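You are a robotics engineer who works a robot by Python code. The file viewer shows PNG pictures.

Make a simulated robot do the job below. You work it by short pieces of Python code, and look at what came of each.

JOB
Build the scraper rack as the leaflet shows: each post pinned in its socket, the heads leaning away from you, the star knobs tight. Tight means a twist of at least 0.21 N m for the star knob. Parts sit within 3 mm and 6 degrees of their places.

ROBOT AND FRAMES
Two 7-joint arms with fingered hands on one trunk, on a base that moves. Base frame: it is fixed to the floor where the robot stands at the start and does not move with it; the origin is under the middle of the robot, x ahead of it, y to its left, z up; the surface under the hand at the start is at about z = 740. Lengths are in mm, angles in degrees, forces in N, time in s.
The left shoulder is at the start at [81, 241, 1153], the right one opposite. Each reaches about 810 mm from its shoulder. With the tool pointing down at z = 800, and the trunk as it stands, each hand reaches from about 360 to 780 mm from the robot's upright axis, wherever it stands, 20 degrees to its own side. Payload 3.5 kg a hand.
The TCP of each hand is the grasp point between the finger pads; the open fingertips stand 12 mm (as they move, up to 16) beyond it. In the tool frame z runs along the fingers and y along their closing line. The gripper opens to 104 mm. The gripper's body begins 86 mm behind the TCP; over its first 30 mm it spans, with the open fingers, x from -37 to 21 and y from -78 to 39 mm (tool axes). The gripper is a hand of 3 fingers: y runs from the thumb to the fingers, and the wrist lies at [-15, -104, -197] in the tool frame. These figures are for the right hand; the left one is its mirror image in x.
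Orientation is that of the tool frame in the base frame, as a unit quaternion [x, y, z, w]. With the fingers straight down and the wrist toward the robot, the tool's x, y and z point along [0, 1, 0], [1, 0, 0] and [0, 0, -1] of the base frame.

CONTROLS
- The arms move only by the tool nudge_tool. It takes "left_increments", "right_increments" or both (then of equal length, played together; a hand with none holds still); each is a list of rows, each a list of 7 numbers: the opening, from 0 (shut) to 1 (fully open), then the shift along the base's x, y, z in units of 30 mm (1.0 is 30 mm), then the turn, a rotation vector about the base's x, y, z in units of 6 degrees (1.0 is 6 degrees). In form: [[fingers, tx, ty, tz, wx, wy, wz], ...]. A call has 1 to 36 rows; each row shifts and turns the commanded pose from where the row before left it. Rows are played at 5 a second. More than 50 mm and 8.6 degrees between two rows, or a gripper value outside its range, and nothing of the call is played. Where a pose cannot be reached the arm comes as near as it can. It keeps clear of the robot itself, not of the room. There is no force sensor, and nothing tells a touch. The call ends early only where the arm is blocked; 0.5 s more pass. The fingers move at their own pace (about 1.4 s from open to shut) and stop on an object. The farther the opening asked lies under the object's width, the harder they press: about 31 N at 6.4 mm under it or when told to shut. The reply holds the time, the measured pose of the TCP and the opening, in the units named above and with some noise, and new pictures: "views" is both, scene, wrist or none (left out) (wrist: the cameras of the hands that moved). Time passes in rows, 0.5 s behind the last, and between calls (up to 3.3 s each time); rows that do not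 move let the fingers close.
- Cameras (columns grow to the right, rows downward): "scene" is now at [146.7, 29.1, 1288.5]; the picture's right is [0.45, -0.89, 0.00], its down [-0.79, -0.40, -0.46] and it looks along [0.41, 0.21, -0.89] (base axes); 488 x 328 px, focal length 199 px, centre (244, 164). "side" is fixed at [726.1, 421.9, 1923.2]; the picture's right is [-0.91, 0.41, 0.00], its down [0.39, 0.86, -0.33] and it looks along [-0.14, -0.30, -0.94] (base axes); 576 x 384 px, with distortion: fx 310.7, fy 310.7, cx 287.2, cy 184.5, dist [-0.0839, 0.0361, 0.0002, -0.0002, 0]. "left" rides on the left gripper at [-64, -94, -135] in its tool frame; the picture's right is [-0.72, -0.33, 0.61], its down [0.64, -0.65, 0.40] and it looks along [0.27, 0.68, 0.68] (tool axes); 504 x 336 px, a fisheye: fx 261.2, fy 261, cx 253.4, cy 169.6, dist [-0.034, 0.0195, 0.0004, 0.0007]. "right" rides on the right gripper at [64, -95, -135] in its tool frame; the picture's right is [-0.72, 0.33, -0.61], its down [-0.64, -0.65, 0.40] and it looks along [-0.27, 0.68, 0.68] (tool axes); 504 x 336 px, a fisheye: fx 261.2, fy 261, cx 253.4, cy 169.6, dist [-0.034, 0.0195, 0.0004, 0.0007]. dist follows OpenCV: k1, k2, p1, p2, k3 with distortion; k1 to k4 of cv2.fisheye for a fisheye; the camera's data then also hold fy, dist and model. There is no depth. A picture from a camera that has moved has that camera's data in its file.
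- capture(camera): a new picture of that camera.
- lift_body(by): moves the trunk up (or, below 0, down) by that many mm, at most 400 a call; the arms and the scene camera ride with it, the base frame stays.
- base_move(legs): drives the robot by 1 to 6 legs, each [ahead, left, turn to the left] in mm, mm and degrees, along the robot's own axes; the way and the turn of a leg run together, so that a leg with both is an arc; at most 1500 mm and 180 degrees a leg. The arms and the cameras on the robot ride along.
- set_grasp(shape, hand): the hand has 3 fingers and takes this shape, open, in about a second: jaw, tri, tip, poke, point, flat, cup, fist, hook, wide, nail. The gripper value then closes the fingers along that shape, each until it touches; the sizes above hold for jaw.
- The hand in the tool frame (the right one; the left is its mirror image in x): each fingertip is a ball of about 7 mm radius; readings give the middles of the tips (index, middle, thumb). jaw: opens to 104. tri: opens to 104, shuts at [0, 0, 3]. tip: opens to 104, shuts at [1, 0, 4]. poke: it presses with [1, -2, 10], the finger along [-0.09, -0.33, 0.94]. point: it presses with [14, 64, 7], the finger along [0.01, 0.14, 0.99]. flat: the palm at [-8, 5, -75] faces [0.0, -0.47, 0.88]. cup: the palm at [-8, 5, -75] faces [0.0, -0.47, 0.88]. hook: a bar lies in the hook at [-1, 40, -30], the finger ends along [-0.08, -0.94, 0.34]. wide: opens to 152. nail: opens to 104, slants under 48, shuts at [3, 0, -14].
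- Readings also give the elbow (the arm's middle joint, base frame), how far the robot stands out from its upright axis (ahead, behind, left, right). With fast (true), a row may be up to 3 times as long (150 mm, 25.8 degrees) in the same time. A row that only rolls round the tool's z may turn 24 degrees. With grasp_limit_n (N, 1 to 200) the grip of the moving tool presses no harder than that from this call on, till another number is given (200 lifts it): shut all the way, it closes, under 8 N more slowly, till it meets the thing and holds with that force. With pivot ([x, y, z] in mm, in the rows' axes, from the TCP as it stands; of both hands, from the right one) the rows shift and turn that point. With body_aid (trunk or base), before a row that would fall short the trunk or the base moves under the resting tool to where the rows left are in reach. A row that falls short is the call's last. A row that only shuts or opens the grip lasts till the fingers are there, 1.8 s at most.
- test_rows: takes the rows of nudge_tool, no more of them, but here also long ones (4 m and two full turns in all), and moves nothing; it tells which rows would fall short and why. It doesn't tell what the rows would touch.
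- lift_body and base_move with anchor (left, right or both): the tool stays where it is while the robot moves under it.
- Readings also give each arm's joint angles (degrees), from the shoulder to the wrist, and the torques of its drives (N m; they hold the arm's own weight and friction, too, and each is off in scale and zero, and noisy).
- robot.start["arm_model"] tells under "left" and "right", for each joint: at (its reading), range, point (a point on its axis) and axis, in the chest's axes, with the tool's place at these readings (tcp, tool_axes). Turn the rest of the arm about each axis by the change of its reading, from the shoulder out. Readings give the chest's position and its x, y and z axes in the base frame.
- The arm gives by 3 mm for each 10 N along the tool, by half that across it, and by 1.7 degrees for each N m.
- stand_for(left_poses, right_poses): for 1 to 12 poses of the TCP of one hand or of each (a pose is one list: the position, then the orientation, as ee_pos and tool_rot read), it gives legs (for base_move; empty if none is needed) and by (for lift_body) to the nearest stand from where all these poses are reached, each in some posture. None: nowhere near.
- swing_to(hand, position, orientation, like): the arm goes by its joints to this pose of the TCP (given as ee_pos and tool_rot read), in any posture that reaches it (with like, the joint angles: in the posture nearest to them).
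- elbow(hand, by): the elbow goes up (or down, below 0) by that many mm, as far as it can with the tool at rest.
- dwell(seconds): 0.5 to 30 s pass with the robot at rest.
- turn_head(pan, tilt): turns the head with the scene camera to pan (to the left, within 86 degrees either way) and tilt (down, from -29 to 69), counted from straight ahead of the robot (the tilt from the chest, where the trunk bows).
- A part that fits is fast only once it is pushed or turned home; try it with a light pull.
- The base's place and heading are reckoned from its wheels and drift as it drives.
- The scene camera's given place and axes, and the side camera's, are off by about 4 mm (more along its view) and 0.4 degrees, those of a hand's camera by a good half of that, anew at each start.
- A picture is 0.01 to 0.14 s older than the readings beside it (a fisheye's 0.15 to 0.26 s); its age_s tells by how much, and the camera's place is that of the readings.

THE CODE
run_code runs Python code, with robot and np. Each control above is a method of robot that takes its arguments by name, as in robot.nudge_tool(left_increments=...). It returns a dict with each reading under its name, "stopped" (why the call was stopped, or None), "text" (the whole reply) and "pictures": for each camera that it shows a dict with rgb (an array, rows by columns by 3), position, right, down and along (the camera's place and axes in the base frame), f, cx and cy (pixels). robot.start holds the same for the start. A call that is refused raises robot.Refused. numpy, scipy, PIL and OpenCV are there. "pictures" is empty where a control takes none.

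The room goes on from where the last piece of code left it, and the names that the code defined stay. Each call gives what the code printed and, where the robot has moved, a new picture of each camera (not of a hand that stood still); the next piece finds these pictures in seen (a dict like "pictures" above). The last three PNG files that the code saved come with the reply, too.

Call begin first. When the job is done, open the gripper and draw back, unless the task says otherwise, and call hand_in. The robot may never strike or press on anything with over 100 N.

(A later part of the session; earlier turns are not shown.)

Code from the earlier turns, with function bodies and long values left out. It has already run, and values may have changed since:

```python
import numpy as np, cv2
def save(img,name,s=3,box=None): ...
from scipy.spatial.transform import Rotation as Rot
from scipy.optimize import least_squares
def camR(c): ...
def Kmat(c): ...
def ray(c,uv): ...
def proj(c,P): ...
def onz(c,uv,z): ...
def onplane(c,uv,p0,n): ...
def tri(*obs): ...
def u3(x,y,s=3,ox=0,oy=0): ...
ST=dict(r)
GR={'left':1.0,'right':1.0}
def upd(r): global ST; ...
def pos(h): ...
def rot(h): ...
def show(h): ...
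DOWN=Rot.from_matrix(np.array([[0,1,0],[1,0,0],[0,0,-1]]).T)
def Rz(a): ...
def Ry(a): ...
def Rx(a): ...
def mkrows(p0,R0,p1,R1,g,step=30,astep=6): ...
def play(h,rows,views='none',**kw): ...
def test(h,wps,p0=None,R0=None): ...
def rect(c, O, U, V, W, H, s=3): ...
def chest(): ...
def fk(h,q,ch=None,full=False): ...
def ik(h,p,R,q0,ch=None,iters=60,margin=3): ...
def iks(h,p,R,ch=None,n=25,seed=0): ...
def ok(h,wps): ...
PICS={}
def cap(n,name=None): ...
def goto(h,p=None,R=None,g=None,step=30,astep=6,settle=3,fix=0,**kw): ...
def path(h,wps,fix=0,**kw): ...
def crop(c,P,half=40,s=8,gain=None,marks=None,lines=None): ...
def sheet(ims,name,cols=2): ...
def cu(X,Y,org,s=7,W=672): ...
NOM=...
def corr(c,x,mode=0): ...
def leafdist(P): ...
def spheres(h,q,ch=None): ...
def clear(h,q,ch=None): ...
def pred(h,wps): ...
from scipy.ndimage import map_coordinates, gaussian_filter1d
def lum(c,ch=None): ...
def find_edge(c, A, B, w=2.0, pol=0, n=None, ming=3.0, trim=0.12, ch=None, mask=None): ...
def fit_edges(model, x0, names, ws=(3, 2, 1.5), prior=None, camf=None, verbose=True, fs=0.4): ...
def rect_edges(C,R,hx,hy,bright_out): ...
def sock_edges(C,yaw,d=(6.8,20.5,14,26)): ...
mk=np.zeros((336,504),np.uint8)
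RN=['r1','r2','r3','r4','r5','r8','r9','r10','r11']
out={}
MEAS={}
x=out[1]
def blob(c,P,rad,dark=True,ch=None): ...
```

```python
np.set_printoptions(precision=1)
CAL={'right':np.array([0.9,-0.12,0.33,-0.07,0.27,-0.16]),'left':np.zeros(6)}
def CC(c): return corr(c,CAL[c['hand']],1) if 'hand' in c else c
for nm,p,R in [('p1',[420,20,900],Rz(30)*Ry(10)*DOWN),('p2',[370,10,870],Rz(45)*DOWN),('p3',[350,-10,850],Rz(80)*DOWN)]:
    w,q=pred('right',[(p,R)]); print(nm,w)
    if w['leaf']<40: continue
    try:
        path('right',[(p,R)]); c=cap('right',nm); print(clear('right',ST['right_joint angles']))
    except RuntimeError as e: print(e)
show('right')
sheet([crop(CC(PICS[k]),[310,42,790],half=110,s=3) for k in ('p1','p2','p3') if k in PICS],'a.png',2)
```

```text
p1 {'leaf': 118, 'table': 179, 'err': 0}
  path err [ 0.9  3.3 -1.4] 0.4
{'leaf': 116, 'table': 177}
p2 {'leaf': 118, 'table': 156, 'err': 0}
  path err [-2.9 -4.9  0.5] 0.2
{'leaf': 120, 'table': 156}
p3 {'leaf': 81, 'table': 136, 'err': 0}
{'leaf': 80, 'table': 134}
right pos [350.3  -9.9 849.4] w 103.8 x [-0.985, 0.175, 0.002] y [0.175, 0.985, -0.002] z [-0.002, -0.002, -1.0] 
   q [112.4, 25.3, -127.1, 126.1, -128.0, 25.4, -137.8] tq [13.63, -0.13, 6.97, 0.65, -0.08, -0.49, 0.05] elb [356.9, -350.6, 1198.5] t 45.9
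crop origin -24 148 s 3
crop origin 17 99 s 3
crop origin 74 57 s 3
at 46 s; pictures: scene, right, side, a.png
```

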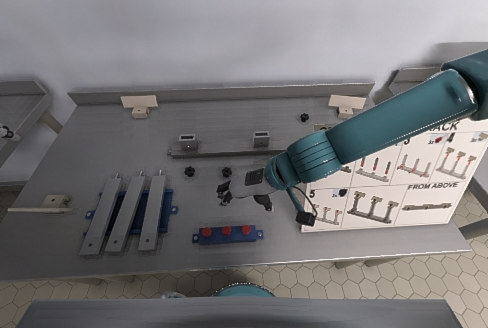

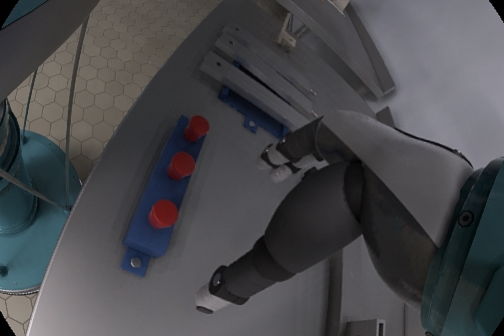

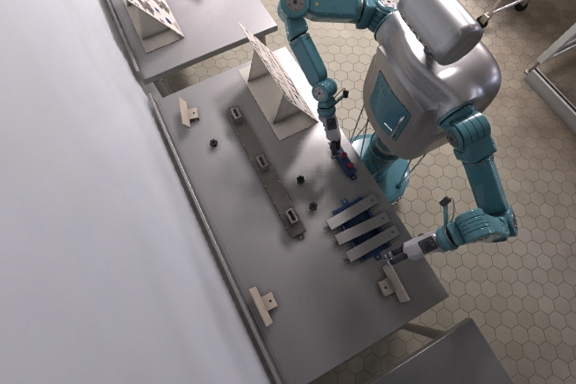

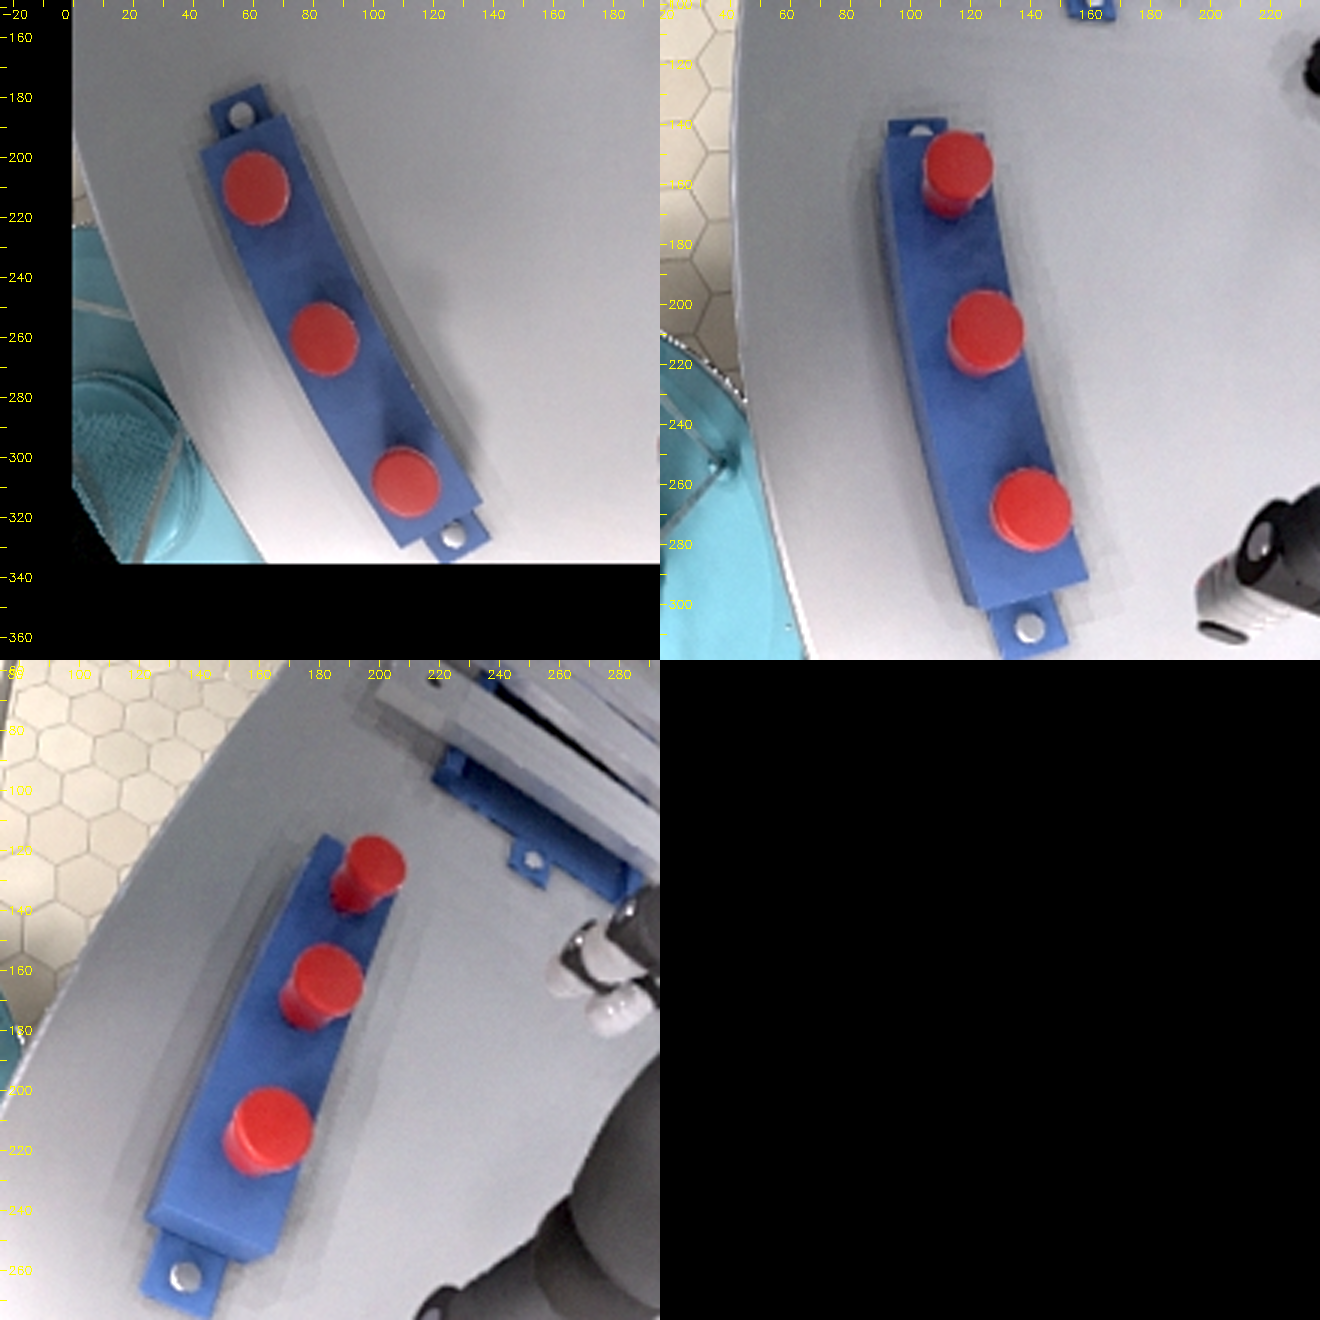

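```python
o={'p1':(-24,148),'p2':(17,99),'p3':(74,57)}
for k,v in {'pin1':[(256,188),(959,164),(375,866)],'pin2':[(324,339),(987,327),(328,980)],'pin3':[(405,483),(1031,505),(272,1124)],'bolt':[(454,535),(1030,628),(185,1276)],'blockFR':[(401,547),(978,609),(160,1218)],'blockBR':[(483,502),(1089,576),(274,1252)]}.items():
    print(k,tri(*[(CC(PICS[n]),cu(*a,o[n],3,660)) for n,a in zip(o,v)]))
path('right',[([400,-10,1000],Rz(45)*DOWN),([440,-120,1120],Rz(20)*DOWN)])
show('right')
for nm,p,R in [('l1',[430,400,920],DOWN),('l2',[420,400,870],Rz(-45)*DOWN),('l3',[400,330,880],Rz(-80)*DOWN)]:
    w,q=pred('left',[(p,R)]); print(nm,w)
    try:
        path('left',[(p,R)]); c=cap('left',nm); show('left')
    except RuntimeError as e: print(e)
sheet([cv2.resize(PICS[k]['rgb'],None,fx=1.6,fy=1.6,interpolation=cv2.INTER_CUBIC) for k in ('l1','l2','l3') if k in PICS],'a.png',2)
```

```text
pin1 (array([303.9,  90.8, 796. ]), [0.1, 1.0, 0.8])
pin2 (array([306.9,  40.8, 796.5]), [0.2, 0.9, 1.0])
pin3 (array([309.4,  -8.9, 797.3]), [0.3, 0.9, 1.4])
bolt (array([311.9, -46.4, 744.7]), [0.5, 1.1, 0.9])
blockFR (array([294.2, -36.7, 762.1]), [1.1, 0.5, 1.4])
blockBR (array([329.2, -32.6, 769.8]), [0.1, 0.8, 0.9])
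  path err [1.4 3.2 0.3] 0.3
right pos [ 441.4 -116.8 1120.3] w 103.8 x [-0.339, 0.941, 0.003] y [0.941, 0.339, 0.0] z [-0.0, 0.003, -1.0] 
   q [148.7, 43.3, -109.8, 124.4, -85.1, 64.1, -117.7] tq [10.25, -1.14, 6.24, -2.73, -0.44, -0.45, 0.04] elb [245.8, -427.5, 1325.6] t 49.0
l1 {'leaf': 482, 'table': 206, 'err': 0}
  path err [ 0.9 -1.6  3.4] 0.1
left pos [430.9 398.4 923.4] w 103.7 x [-0.0, 1.0, 0.001] y [1.0, -0.0, 0.001] z [0.001, 0.001, -1.0] 
   q [0.2, 61.7, 19.8, 128.9, 55.7, -80.3, 25.7] tq [5.06, 9.14, 4.63, 0.77, -0.12, 0.73, -0.01] elb [85.3, 513.6, 1017.2] t 50.7
l2 {'leaf': 507, 'table': 156, 'err': 0}
  path err [ 0.5  2.8 -4.3] 0.3
left pos [420.5 402.8 865.7] w 103.7 x [0.708, 0.706, -0.003] y [0.706, -0.708, -0.003] z [-0.004, 0.0, -1.0] 
   q [-1.0, 62.1, 16.1, 109.5, 86.4, -71.9, -36.0] tq [5.53, 9.61, 5.37, 1.8, 0.36, 0.57, -0.03] elb [81.4, 513.0, 1017.8] t 53.0
l3 {'leaf': 429, 'table': 156, 'err': 0}
left pos [399.1 329.7 881.9] w 103.7 x [0.984, 0.177, 0.0] y [0.177, -0.984, -0.002] z [-0.0, 0.002, -1.0] 
   q [18.7, 62.4, -3.5, 111.0, 97.1, -84.6, -56.3] tq [6.22, 8.54, 5.36, 1.06, 0.57, 0.44, 0.0] elb [132.1, 508.5, 1020.8] t 54.9
at 55 s; pictures: scene, right, left, side, a.png
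```

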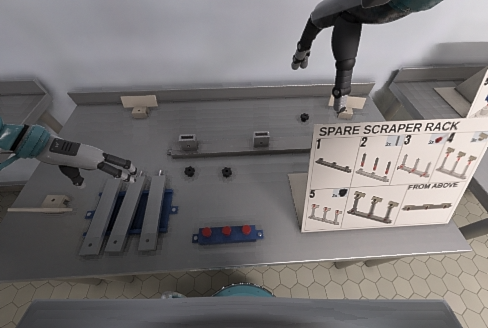

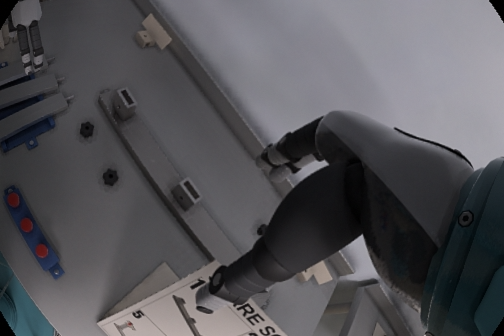

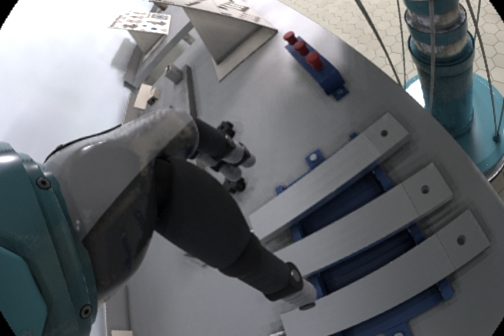

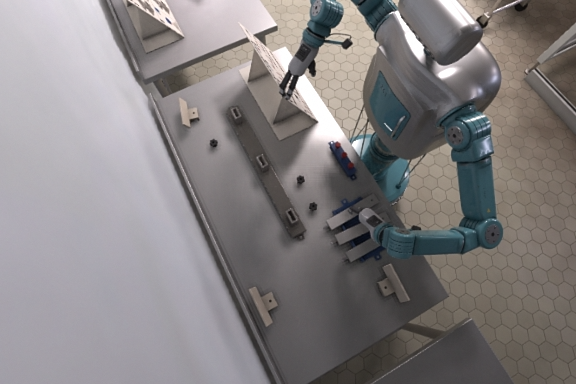

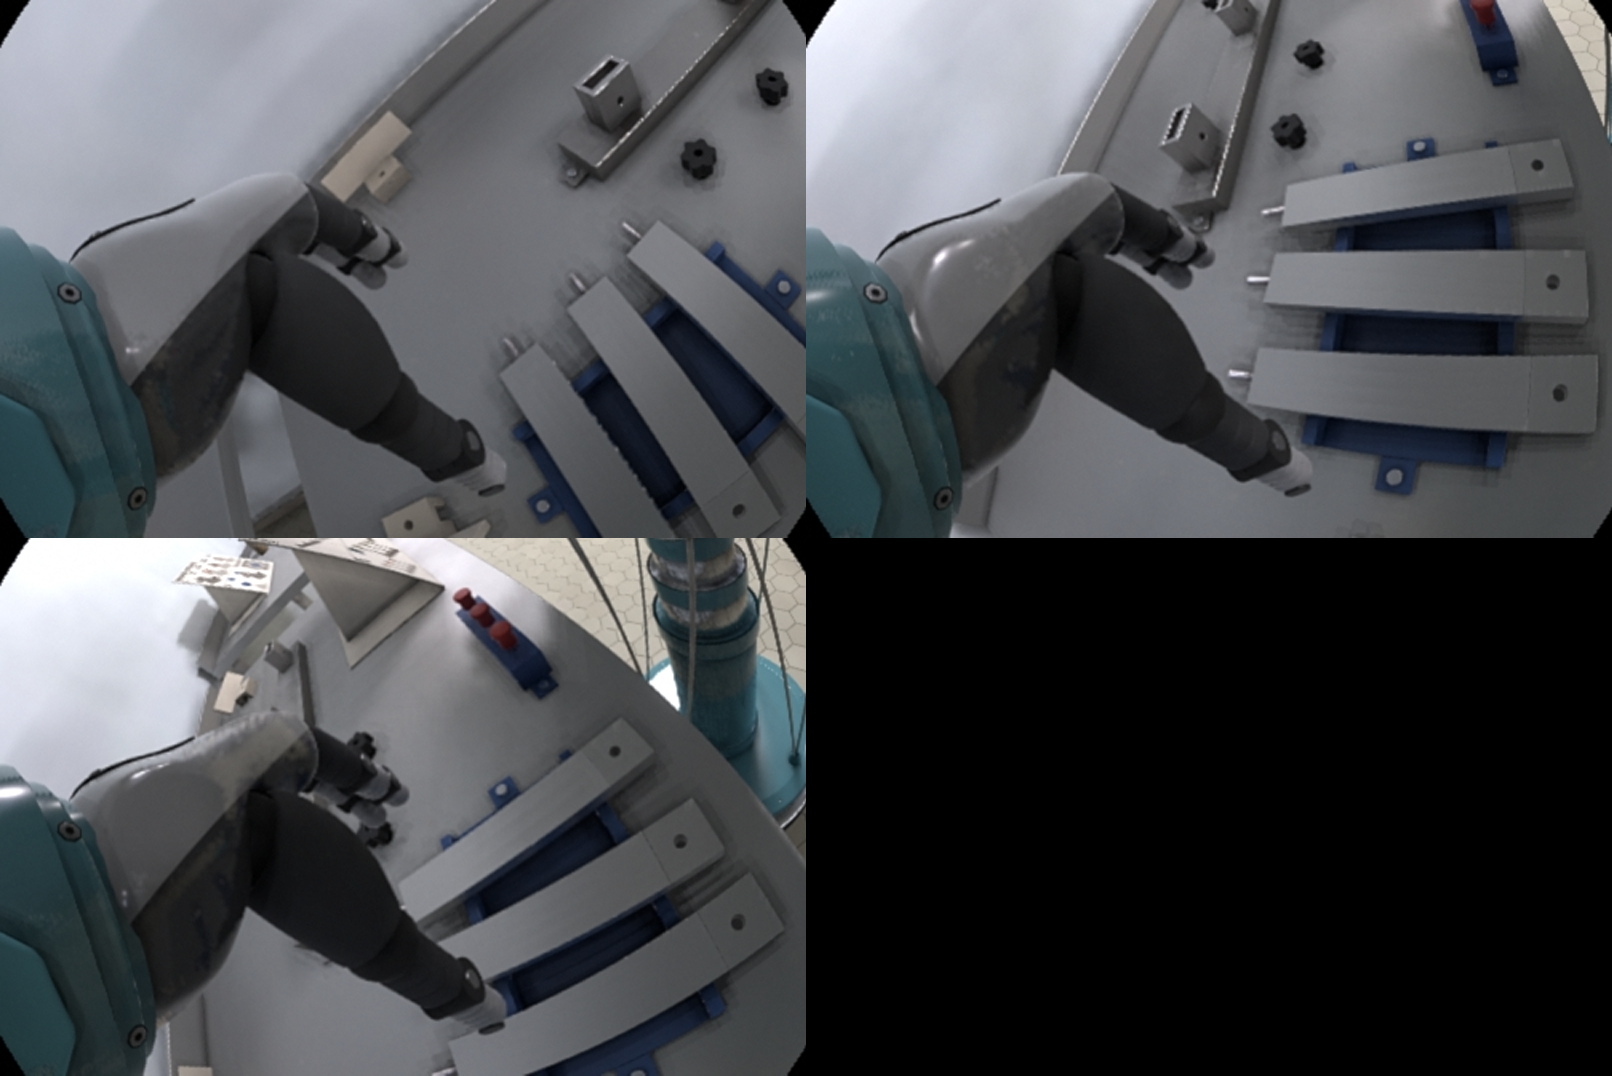

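```python
plan=[('l4',[580,260,880],Rz(-45)*DOWN),('l5',[620,240,870],DOWN),('l6',[550,240,860],Ry(-20)*DOWN),('l7',[590,230,890],Rz(-85)*DOWN),('l8',[600,290,900],Rz(30)*DOWN),('l9',[740,470,860],Ry(-25)*DOWN),('l10',[740,520,860],Rz(-30)*Ry(-15)*DOWN),('l11',[440,600,880],Rz(-30)*DOWN),('l12',[420,600,860],Rz(-70)*DOWN)]
for nm,p,R in plan:
    w,q=pred('left',[(p,R)]); print(nm,w)
    try:
        path('left',[(p,R)]); c=cap('left',nm)
    except RuntimeError as e: print(e)
show('left')
sheet([PICS[k[0]]['rgb'] for k in plan if k[0] in PICS],'a.png',3)
```

```text
l4 {'leaf': 386, 'table': 166, 'err': 0}
l5 {'leaf': 306, 'table': 156, 'err': 0}
l6 {'leaf': 304, 'table': 121, 'err': 0}
l7 {'leaf': 329, 'table': 145, 'err': 0}
l8 {'leaf': 323, 'table': 178, 'err': 0}
l9 {'leaf': 362, 'table': 138, 'err': 0}
l10 {'leaf': 481, 'table': 139, 'err': 81}
TEST: left hand would fall short: row 1 (row 1: the arm is stretched; short by 38.0 mm and 25.0 degrees; the last pose is in reach with the trunk moved by -250.0 mm; with body_aid the robot looks for a place from which the rows are in reach)
unreachable
l11 {'leaf': 509, 'table': 141, 'err': 0}
l12 {'leaf': 509, 'table': 146, 'err': 0}
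left pos [418.3 598.5 860. ] w 103.7 x [0.94, 0.341, -0.001] y [0.341, -0.94, 0.006] z [0.001, -0.006, -1.0] 
   q [58.3, 67.4, -36.4, 35.9, 105.4, -97.9, -106.7] tq [7.82, 9.45, 3.08, 1.09, 0.55, -0.04, 0.05] elb [197.8, 512.0, 1084.4] t 76.6
at 77 s; pictures: scene, left, side, a.png
```

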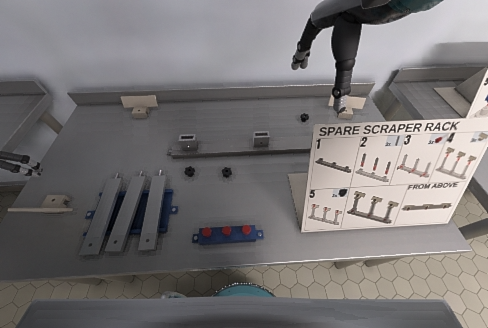

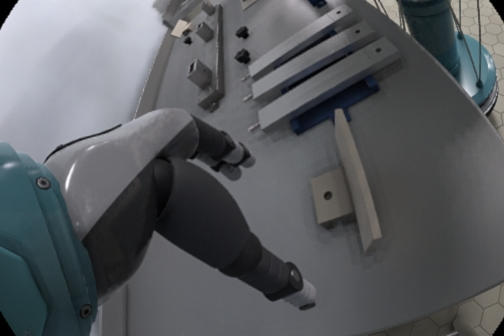

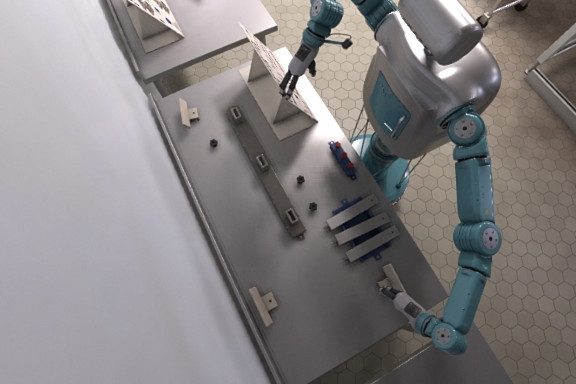

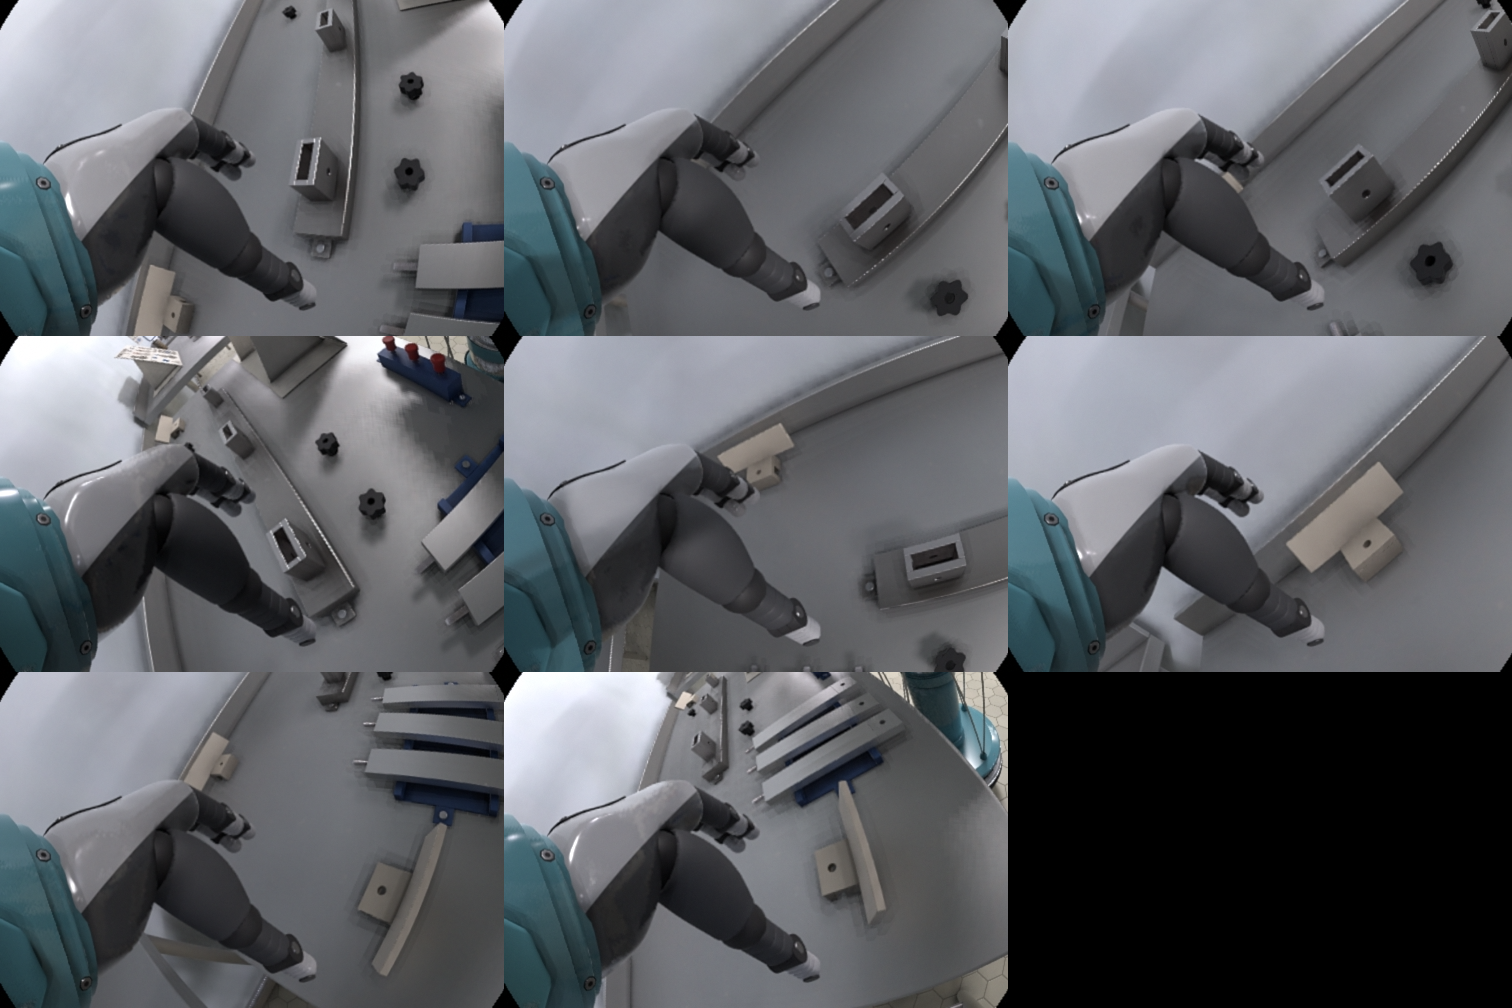

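```python
np.set_printoptions(precision=2)
mkL=mk[:,::-1].copy()
c=PICS['l4']; print(np.mean([camR(PICS[n])@PICS[n]['tR'].as_matrix() for n in ['l1','l2','l3','l4','l5','l6','l7','l8']],0).round(4).tolist(), np.mean([PICS[n]['tR'].inv().apply(PICS[n]['position']-PICS[n]['tp']) for n in ['l1','l2','l3','l4','l5','l6','l7','l8']],0))
LNm=['l1','l2','l4','l5','l6','l7','l8']
SD=(6.95,20.5,14,26)
SL=np.array([603.76,185.19,816.97,3.33])
for n in LNm:
    PICS[n]['mask']=mkL
    y,_=fit_edges(lambda y,n:sock_edges(y[:3],y[3],SD),SL,[n],ws=(5,4,3,2,1.5),prior=lambda y:(y-SL)*[.01,.01,.01,.05],verbose=True)
    E=sock_edges(y[:3],y[3],SD); MEAS[n]=proj(CC(PICS[n]),[E[0][0],E[0][1],E[1][0],E[1][1]]); print(y-SL)
def res(z):
    E=sock_edges(z[6:9],z[9],SD); P=[E[0][0],E[0][1],E[1][0],E[1][1]]
    return np.r_[np.concatenate([(proj(corr(PICS[n],z,1),P)-MEAS[n]).ravel() for n in LNm]),z[:3]/2.5*.5,z[3:6]/.4*.5]
s=least_squares(res,np.r_[np.zeros(6),SL]); print(s.x,np.round(s.fun[:-6].reshape(len(LNm),4,2).mean(1),1).tolist(),np.sqrt(np.mean(s.fun[:-6]**2)))
sheet([crop(CC(PICS[k]),P,half=84,s=4) for k,P in (('l9',[810,425,775]),('l11',[385,556,775]),('l12',[385,556,775]),('r6',[810,425,775]))],'a.png',2)
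```

```text
[[-0.7193, -0.326, 0.6134], [0.6408, -0.6524, 0.4047], [0.2683, 0.6842, 0.6782]] [ -63.93  -94.14 -135.11]
{'l1': (55, 0.53)}
[ 4.1  -5.64 -5.58 -0.97]
{'l2': (47, 0.33)}
[-1.5  -3.37 -3.73  0.65]
{'l4': (92, 0.34)}
[-0.45 -3.28 -4.19  0.05]
{'l5': (114, 0.17)}
[ 1.41 -2.04 -2.89 -0.19]
{'l6': (95, 0.21)}
[ 1.21 -2.23 -1.14 -0.29]
{'l7': (91, 0.28)}
[-1.08 -2.1  -1.38  0.26]
{'l8': (113, 0.19)}
[ 1.45 -1.49 -3.61 -0.38]
[ -0.83  -0.71  -3.78   0.15   0.49   0.05 603.81 183.85 818.03   3.44] [[0.1, 0.3], [-0.1, -0.1], [-1.0, -0.3], [0.0, 0.1], [0.2, -0.0], [0.6, -0.0], [0.0, 0.0]] 0.3596634152543809
crop origin 262 114 s 4
crop origin 310 142 s 4
crop origin 256 108 s 4
crop origin 140 5 s 4
at 77 s; pictures: a.png
```

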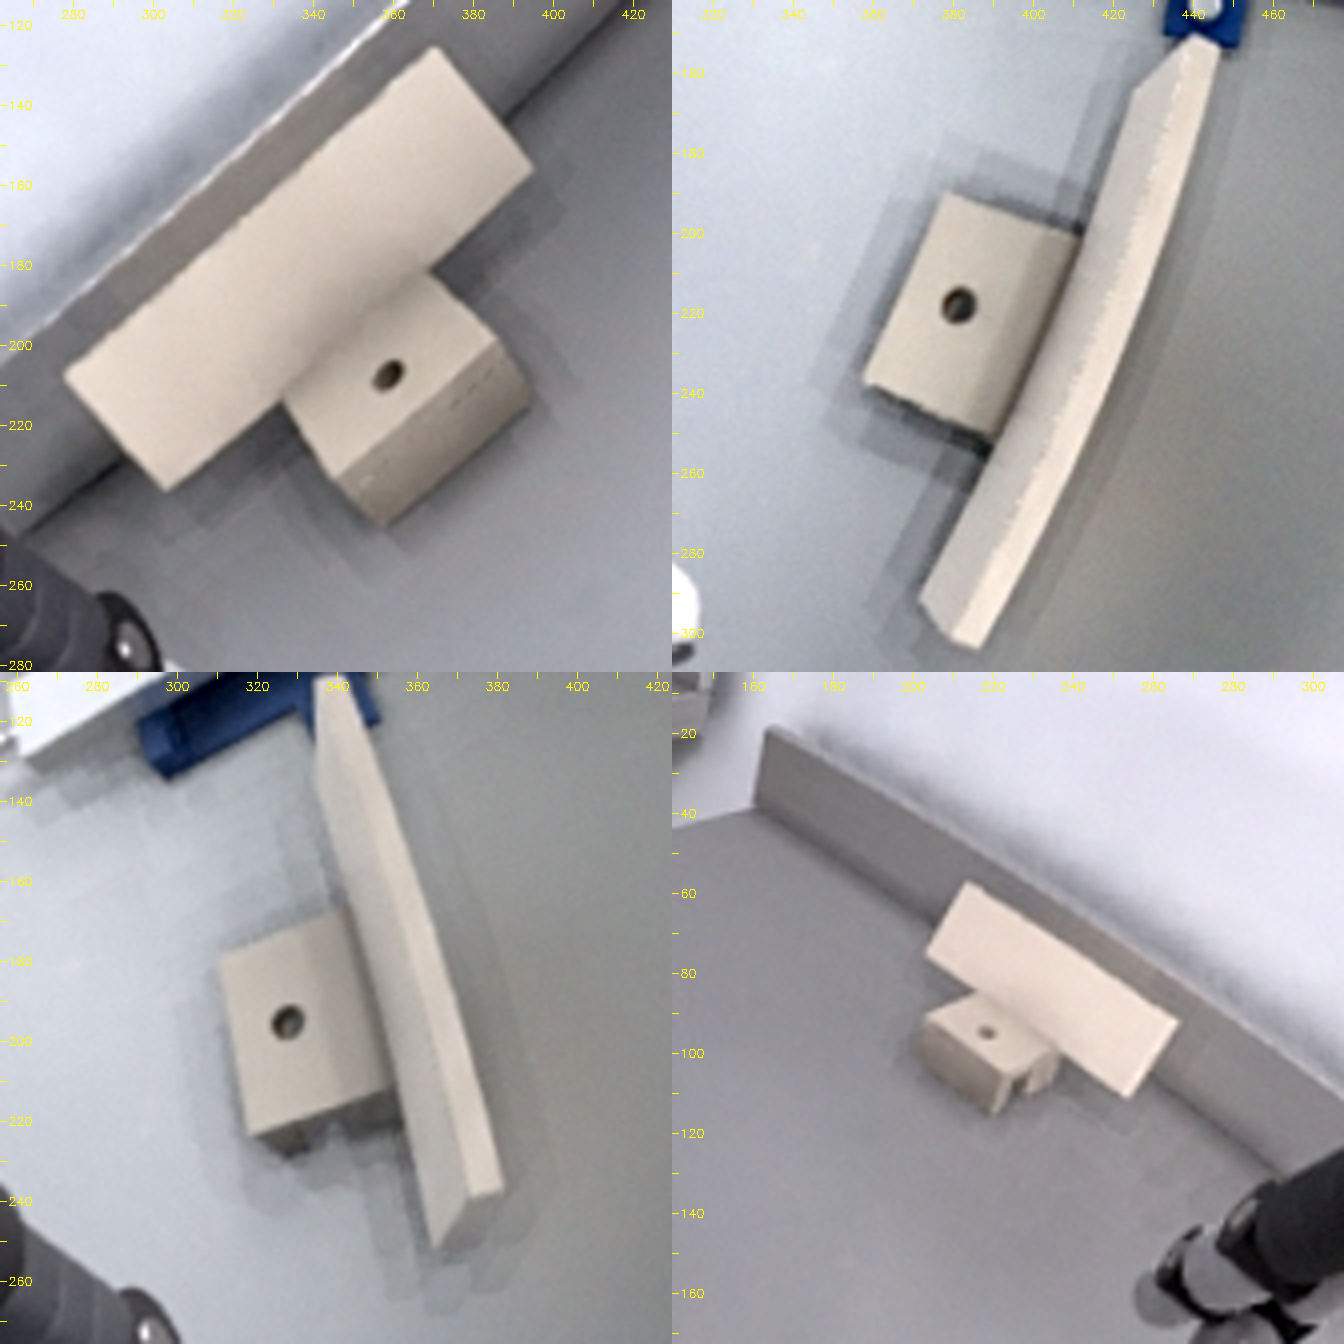

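```python
np.set_printoptions(precision=1)
CAL['left']=s.x[:6].copy()
o={'l9':(262,114),'l11':(310,142),'l12':(256,108),'r6':(140,5)}
def T(**kw): return tri(*[(CC(PICS[n]),cu(*a,o[n],4,672)) for n,a in kw.items()])
print('far hole',T(l9=(388,375),r6=(987,1032)))
print('far plate TR',T(l9=(435,45),r6=(1179,1021)),'TL',T(l9=(63,376),r6=(967,881)),'BR',T(l9=(535,169),r6=(1129,1099)),'BL',T(l9=(165,492),r6=(925,953)))
print('far blk FR',T(l9=(496,338),r6=(1003,1073)),'FL',T(l9=(333,480),r6=(924,1017)),'FRb',T(l9=(530,402),r6=(996,1114)),'BR',T(l9=(430,270),r6=(1060,1045)))
print('near hole',T(l11=(958,305),l12=(288,1022)),'c1',T(l11=(946,192),l12=(218,960)),'c2',T(l11=(862,381),l12=(250,1136)))
print('near plate',T(l11=(979,650),l12=(504,1190)),T(l11=(953,643),l12=(472,1198)),T(l11=(918,598),l12=(434,1249)))
sheet([crop(CC(PICS[k]),P,half=84,s=4) for k,P in (('l2',[290,330,780]),('l3',[290,330,780]),('l1',[480,330,780]),('r5',[480,330,780]))],'a.png',2)
```

```text
far hole (array([791.7, 420.9, 771. ]), [0.2, 0.1])
far plate TR (array([841.3, 356.3, 805.9]), [0.3, 0.2]) TL (array([830.4, 490.6, 807.8]), [0.1, 0.0]) BR (array([823.9, 355.2, 765.7]), [0.2, 0.1]) BL (array([812.3, 489.6, 768.7]), [0.2, 0.1])
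far blk FR (array([776.9, 394.6, 770.9]), [0.4, 0.2]) FL (array([774. , 445.5, 770. ]), [0.7, 0.4]) FRb (array([782.7, 396.2, 741.3]), [0.8, 0.4]) BR (array([815.9, 396.2, 770.7]), [1.0, 0.6])
near hole (array([400.6, 554.2, 775.1]), [0.6, 0.7]) c1 (array([416.5, 528.2, 773. ]), [0.2, 0.2]) c2 (array([415.5, 579.9, 775.6]), [0.4, 0.4])
near plate (array([353.7, 620. , 807.2]), [0.5, 0.6]) (array([358.9, 620.5, 811.6]), [0.1, 0.1]) (array([376.8, 620. , 775.9]), [0.7, 0.8])
crop origin 379 90 s 4
crop origin 338 107 s 4
crop origin 280 99 s 4
crop origin -19 5 s 4
at 77 s; pictures: a.png
```

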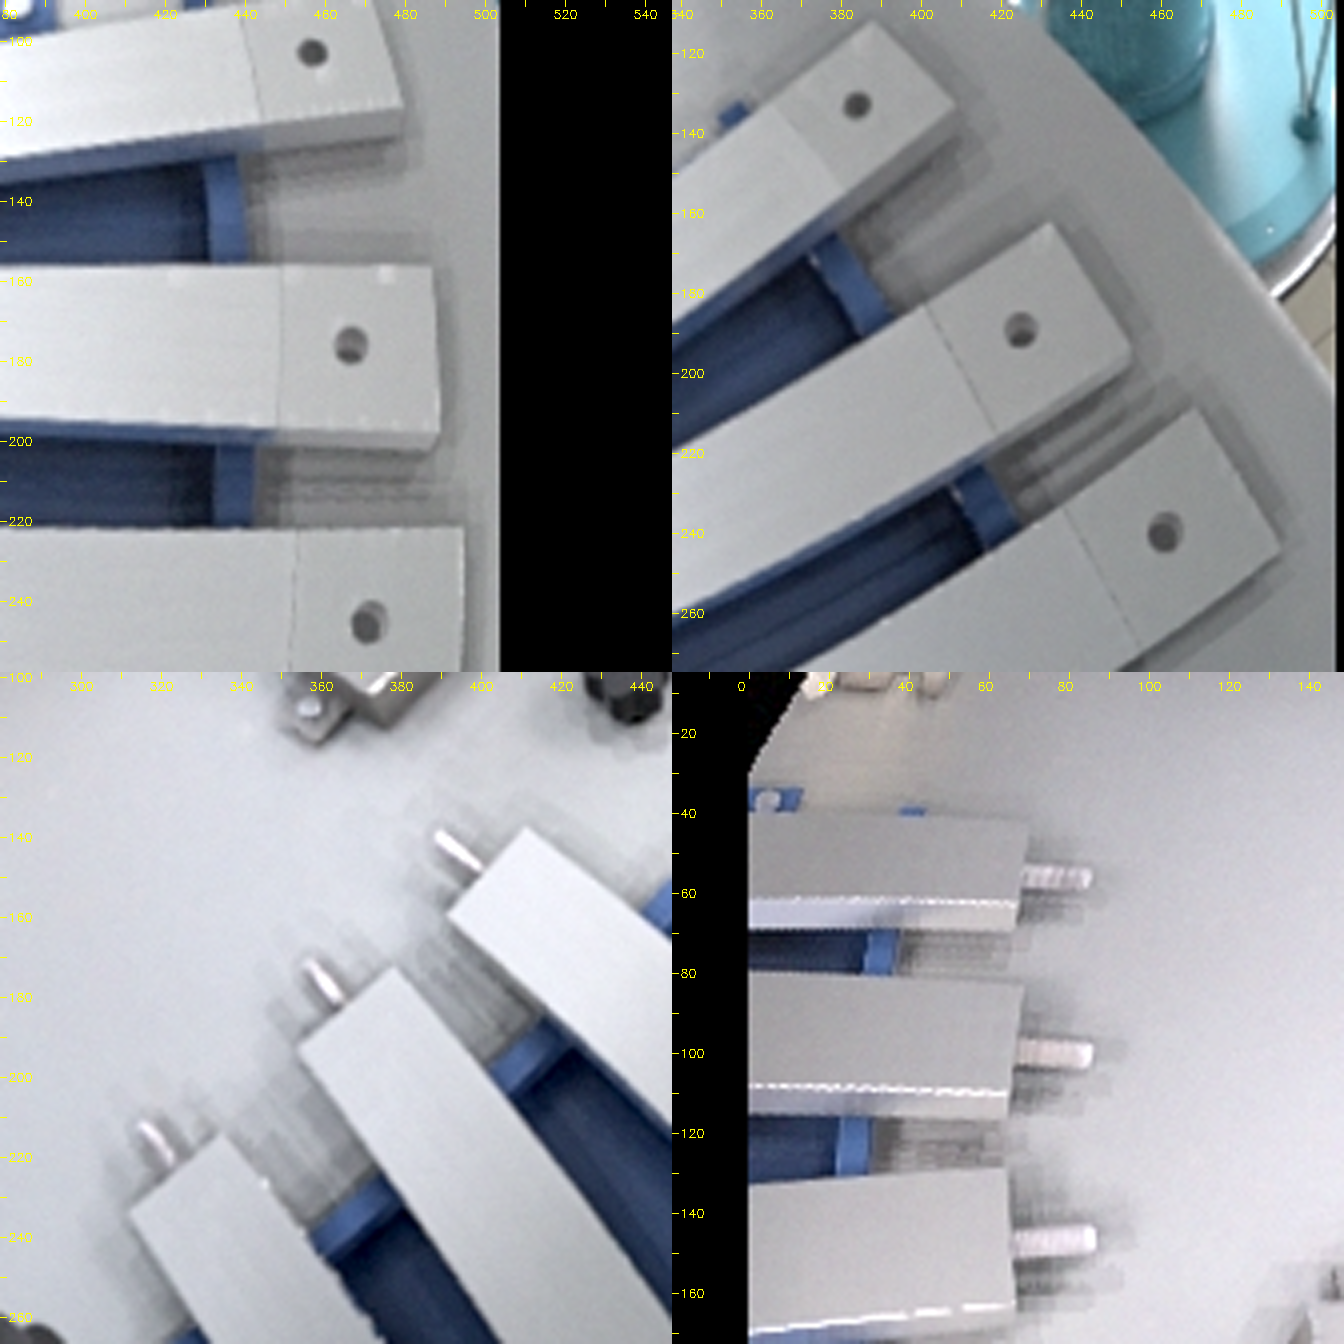

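```python
o={'l2':(379,90),'l3':(338,107),'l1':(280,99),'r5':(-19,5)}
print('p1 hole',T(l2=(313,52),l3=(857,104)),'cL',T(l2=(403,105),l3=(958,103)))
print('p2 hole',T(l2=(351,344),l3=(1020,329)),'cR',T(l2=(432,265),l3=(1052,221)),'cL',T(l2=(441,431),l3=(1132,347)))
print('p3 hole',T(l2=(370,621),l3=(1166,531)),'cR',T(l2=(463,528),l3=(1197,407)))
print('p1 topR',T(l1=(526,824),r5=(1017,1303)),'topL',T(l1=(445,914),r5=(1005,1167)),'stud',T(l1=(438,836),r5=(1097,1239)))
print('p2 topR',T(l1=(394,965),r5=(1010,1094)),'topL',T(l1=(297,1048),r5=(1024,985)),'stud',T(l1=(309,963),r5=(1094,1054)))
print('p3 topR',T(l1=(220,1131),r5=(1019,903)),'topL',T(l1=(128,1214),r5=(1030,821)),'stud',T(l1=(144,1126),r5=(1092,878)))
c=CC(PICS['r5'])
P=T(l1=(394,965),r5=(1010,1094))[0]; print('p2 bottom edge',onplane(c,cu(1006,1117,o['r5'],4),P,[0,1,0]))
c=CC(PICS['l2']); P=T(l2=(441,431),l3=(1132,347))[0]; print('p2 bottom edge',onplane(c,cu(435,450,o['l2'],4),P,[0,1,0]))
P=T(l2=(403,105),l3=(958,103))[0]; print('p1 bottom edge',onplane(c,cu(397,136,o['l2'],4),P,[-.08,1,0]))
```

```text
p1 hole (array([288.6, 237.4, 757.8]), [0.7, 0.6]) cL (array([266.1, 263.8, 770.1]), [1.0, 0.9])
p2 hole (array([285.4, 326.3, 768.1]), [0.6, 0.5]) cR (array([264.3, 308.9, 772.8]), [0.8, 0.7]) cL (array([263.2, 346.3, 768.8]), [0.5, 0.5])
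p3 hole (array([278.8, 389.1, 777.4]), [0.5, 0.4]) cR (array([259.1, 369.4, 777.9]), [0.7, 0.7])
p1 topR (array([488.2, 245.1, 772.5]), [0.0, 0.0]) topL (array([484.1, 284.4, 772. ]), [0.5, 0.6]) stud (array([510.8, 266.9, 765.7]), [0.1, 0.1])
p2 topR (array([483.3, 307.3, 771.8]), [0.1, 0.1]) topL (array([483.5, 346.9, 771.5]), [0.1, 0.1]) stud (array([507.8, 327.5, 765.6]), [0.2, 0.2])
p3 topR (array([477.5, 381.1, 771.3]), [0.5, 0.5]) topL (array([474.5, 420.4, 771.1]), [0.0, 0.1]) stud (array([500.6, 403.1, 764.2]), [0.1, 0.1])
p2 bottom edge [482.7 307.3 760.8]
p2 bottom edge [262.5 346.3 754.5]
p1 bottom edge [267.6 263.9 755.3]
at 77 s; pictures: none, as the robot has not moved
```

```python
path('left',[([400,400,900],Rz(-90)*DOWN)])
p0=pos('left'); R0=rot('left'); print(p0-[400,400,900])
def step(h,d=(0,0,0),w=(0,0,0),g=None,n=1,settle=1,**kw):
    if g is None: g=GR[h]
    return play(h,[[g]+list(np.array(d,float)/30/n)+list(np.array(w,float)/6/n)]*n+[[g,0,0,0,0,0,0]]*settle,**kw)
np.set_printoptions(precision=2)
cum=np.zeros(3)
for d in [(0,0,0)]*2+[(0.5,0,0)]*4+[(-0.5,0,0)]*4+[(0,0.5,0)]*4+[(0,-0.5,0)]*4+[(0,0,0.5)]*4+[(0,0,-0.5)]*4+[(0,0,-10),(0,0,10),(0,0,0),(0,10,0),(0,-10,0)]:
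    step('left',d); cum+=d; print(cum,pos('left')-p0-cum,(rot('left')*R0.inv()).as_rotvec(degrees=True),ST['chest position'])
```

```text
[0.6 1.9 0.9]
[0. 0. 0.] [ 0.   0.2 -0.1] [0. 0. 0.] [60.9, -0.1, 1157.1]
[0. 0. 0.] [ 0.   0.2 -0.1] [0. 0. 0.] [60.9, -0.1, 1157.1]
[0.5 0.  0. ] [-0.5  0.2 -0.1] [0. 0. 0.] [60.9, -0.1, 1157.1]
[1. 0. 0.] [-0.5 -0.1  0.4] [0. 0. 0.] [60.9, -0.1, 1157.1]
[1.5 0.  0. ] [-1.  -0.2  0.4] [0. 0. 0.] [60.9, -0.1, 1157.1]
[2. 0. 0.] [-1.5 -0.1  0.4] [0. 0. 0.] [60.9, -0.1, 1157.1]
[1.5 0.  0. ] [-1.  -0.1  0.4] [0. 0. 0.] [60.9, -0.1, 1157.1]
[1. 0. 0.] [-2.1 -0.8 -0.4] [0. 0. 0.] [60.9, -0.1, 1157.1]
[0.5 0.  0. ] [-1.5 -0.7 -0.6] [0. 0. 0.] [60.9, -0.1, 1157.1]
[0. 0. 0.] [-3.4 -0.2 -0.7] [0. 0. 0.] [60.9, -0.1, 1157.1]
[0.  0.5 0. ] [-3.3 -0.5 -0.8] [0. 0. 0.] [60.9, -0.1, 1157.1]
[0. 1. 0.] [-1.8 -1.5  0.7] [0. 0. 0.] [61.0, -0.1, 1157.1]
[0.  1.5 0. ] [-1.7 -2.   0.8] [0. 0. 0.] [61.0, -0.1, 1157.1]
[0. 2. 0.] [-1.8 -1.3  1.1] [0. 0. 0.] [60.9, -0.1, 1157.1]
[0.  1.5 0. ] [-1.9 -0.7  1.1] [0. 0. 0.] [60.9, -0.1, 1157.1]
[0. 1. 0.] [-1.5 -1.2  2.2] [0. 0. 0.] [61.0, -0.1, 1157.1]
[0.  0.5 0. ] [-1.5 -0.6  2.3] [0. 0. 0.] [61.0, -0.1, 1157.1]
[0. 0. 0.] [-0.9  0.   0.3] [0. 0. 0.] [60.9, -0.1, 1157.1]
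[0.  0.  0.5] [-1.4 -0.4 -0.3] [0. 0. 0.] [60.9, -0.1, 1157.1]
[0. 0. 1.] [-1.3 -0.3 -0.7] [0. 0. 0.] [60.9, -0.1, 1157.1]
[0.  0.  1.5] [-1.5 -1.2 -0.8] [0. 0. 0.] [60.9, -0.1, 1157.1]
[0. 0. 2.] [-1.5 -1.2 -1.3] [0. 0. 0.] [60.9, -0.1, 1157.1]
[0.  0.  1.5] [-1.5 -1.5  0.5] [0. 0. 0.] [60.9, -0.1, 1157.1]
[0. 0. 1.] [-2.2 -1.  -0.3] [0. 0. 0.] [60.9, -0.1, 1157.1]
[0.  0.  0.5] [-0.7 -0.8 -0.2] [0. 0. 0.] [61.0, -0.1, 1157.1]
[0. 0. 0.] [-2.2 -0.7 -0.4] [0. 0. 0.] [60.9, -0.1, 1157.1]
[  0.   0. -10.] [-1.8 -1.1 -1.1] [0. 0. 0.] [61.0, -0.1, 1157.1]
[0. 0. 0.] [-1.5 -0.2 -0.6] [0. 0. 0.] [60.8, -0.2, 1157.1]
[0. 0. 0.] [-1.5  0.1 -0.8] [0. 0. 0.] [60.9, -0.1, 1157.1]
[ 0. 10.  0.] [-1.9  0.2  0.5] [-0.11 -0.    0.  ] [60.9, 0.0, 1157.1]
[0. 0. 0.] [-2.5 -1.3 -0.6] [0. 0. 0.] [60.9, -0.3, 1157.1]
at 95 s; pictures: scene, left, side
```

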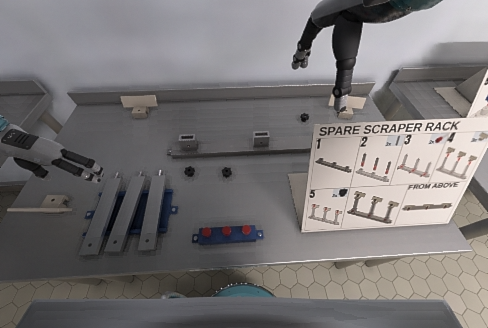

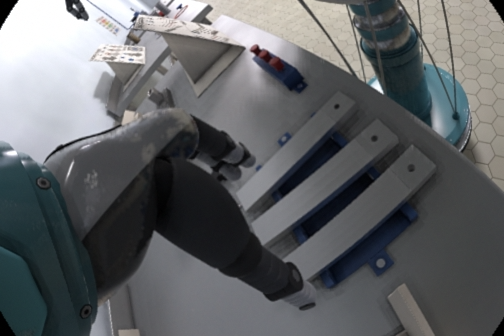

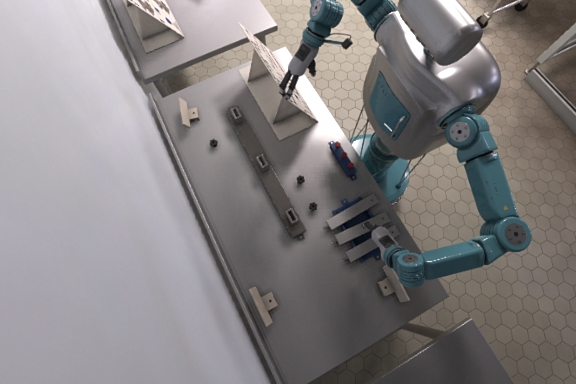

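```python
ref=cap('left','t0'); p0=pos('left'); f0=fk('left',ST['left_joint angles'])[0]
g0=lum(ref).astype(np.uint8)
m=np.zeros_like(g0); cv2.fillPoly(m,[np.array([(265,185),(335,90),(440,160),(400,270),(330,290),(300,230)])],255)
feats=cv2.goodFeaturesToTrack(g0,60,0.02,6,mask=m); cr=CC(ref)
P3=np.array([onz(cr,f[0],765) for f in feats])
cum=np.zeros(3)
for d in [(0.5,0,0)]*4+[(-0.5,0,0)]*4+[(0,0.5,0)]*4+[(0,-0.5,0)]*4+[(0,0,0.5)]*2+[(0,0,-0.5)]*2+[(0,0,-10),(0,0,10),(0,10,0),(0,-10,0)]:
    step('left',d,settle=2); cum+=d; c=cap('left')
    f1,st,_=cv2.calcOpticalFlowPyrLK(g0,lum(c).astype(np.uint8),feats,None,winSize=(15,15))
    s=least_squares(lambda t:(proj(cr,P3-t)-f1[:,0])[st.ravel()==1].ravel(),np.zeros(3),loss='soft_l1',f_scale=0.2)
    print(cum,'vis',s.x-cum,'read',pos('left')-p0-cum,'cam',c['position']-ref['position']-cum,'fk',fk('left',ST['left_joint angles'])[0]-f0-cum)
```

```text
[0.5 0.  0. ] vis [-0.52 -6.22  0.75] read [0.4 0.1 0.5] cam [ 2.2  0.5 -0.6] fk [ 0.68  0.06 -0.11]
[1. 0. 0.] vis [-1.14 -6.36  0.17] read [-0.1  0.1  0.5] cam [ 1.7  0.5 -0.6] fk [ 0.16  0.06 -0.15]
[1.5 0.  0. ] vis [-0.58 -6.71  1.17] read [-0.2  0.  -0.3] cam [ 1.9 -0.3  0.6] fk [ 0.26 -0.86 -0.22]
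[2. 0. 0.] vis [-0.31 -7.25 -0.07] read [ 1.5 -0.1  1.5] cam [ 2.3 -0.5  0. ] fk [ 1.34 -0.62  0.11]
[1.5 0.  0. ] vis [ 0.23 -8.53 -2.89] read [ 1.4  0.5 -0.5] cam [ 3.1 -0.1 -0.5] fk [ 1.45 -0.71 -0.98]
[1. 0. 0.] vis [ 0.01 -7.12  0.22] read [ 0.6  0.6 -0.7] cam [ 1.6  0.1 -1.7] fk [ 1.17 -1.1  -1.14]
[0.5 0.  0. ] vis [ 0.32 -7.4  -0.02] read [ 1.3 -0.5  0.9] cam [ 3.7 -1.   0.2] fk [ 1.66 -0.82  0.3 ]
[0. 0. 0.] vis [ 0.01 -6.75  1.8 ] read [ 2.6 -1.2 -0.2] cam [ 2.1 -0.5 -0.2] fk [ 1.38 -1.22  0.14]
[0.  0.5 0. ] vis [-0.25 -8.17 -3.03] read [ 1.4  0.7 -1.2] cam [ 3.   0.7 -1.2] fk [ 0.97 -0.71 -1.13]
[0. 1. 0.] vis [-0.04 -6.69  0.69] read [ 1.4  0.3 -1.1] cam [ 2.9  0.2 -1.1] fk [ 0.82 -0.54 -0.89]
[0.  1.5 0. ] vis [-0.1  -7.25 -1.58] read [ 0.   1.2 -0.1] cam [ 2.8  1.2 -0.7] fk [ 1.02  0.15 -1.01]
[0. 2. 0.] vis [-0.15 -6.41 -0.61] read [1.2 1.  0.1] cam [1.2 2.1 0.4] fk [1.44 0.45 0.07]
[0.  1.5 0. ] vis [ 0.14 -5.84  0.28] read [1.1 0.8 0.1] cam [ 1.9  0.8 -0.3] fk [ 1.04  0.15 -0.98]
[0. 1. 0.] vis [-1.   -5.02  0.98] read [-0.1  0.6 -0.7] cam [ 0.2  0.4 -1.1] fk [ 0.12  0.91 -0.89]
[0.  0.5 0. ] vis [-0.98 -5.12  3.16] read [ 0.3 -0.4  0.5] cam [0.2 1.5 0.9] fk [ 0.15 -0.04  0.5 ]
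[0. 0. 0.] vis [-0.65 -5.17  1.56] read [ 1.1  0.4 -0.1] cam [1.7 1.4 0.3] fk [1.03 0.75 0.26]
[0.  0.  0.5] vis [ 0.01 -5.8   0.17] read [ 1.   0.3 -0.6] cam [ 1.6  1.4 -0.2] fk [ 1.31  0.68 -0.24]
[0. 0. 1.] vis [-0.15 -7.12 -0.13] read [1.8 0.6 0.8] cam [ 2.2  0.4 -0.1] fk [ 0.9  -0.29 -0.53]
[0.  0.  0.5] vis [-0.36 -6.87 -0.66] read [1.8 0.7 1.2] cam [2.2 0.5 0.3] fk [ 1.09  0.19 -0.11]
[0. 0. 0.] vis [-0.01 -5.98  0.75] read [ 1.6  0.7 -0.6] cam [ 2.4  0.9 -0.3] fk [ 1.15  0.48 -0.36]
[  0.   0. -10.] vis [-0.51 -6.56 -0.64] read [ 1.4  0.7 -1. ] cam [ 1.9  1.  -2.1] fk [ 0.92  0.48 -1.69]
[0. 0. 0.] vis [-0.14 -7.22 -2.48] read [ 1.6  0.  -1. ] cam [ 2.4 -0.2 -2. ] fk [ 0.85 -0.92 -1.77]
[ 0. 10.  0.] vis [ 0.81 -7.42 -0.81] read [ 2.6  2.3 -2.3] cam [ 3.5  1.7 -1.8] fk [ 2.01  0.3  -1.13]
[0. 0. 0.] vis [ 1.04 -5.53 -0.67] read [ 2.2  0.7 -0.6] cam [ 1.9  1.2 -2. ] fk [ 2.18  0.13 -1.07]
at 112 s; pictures: scene, side
```

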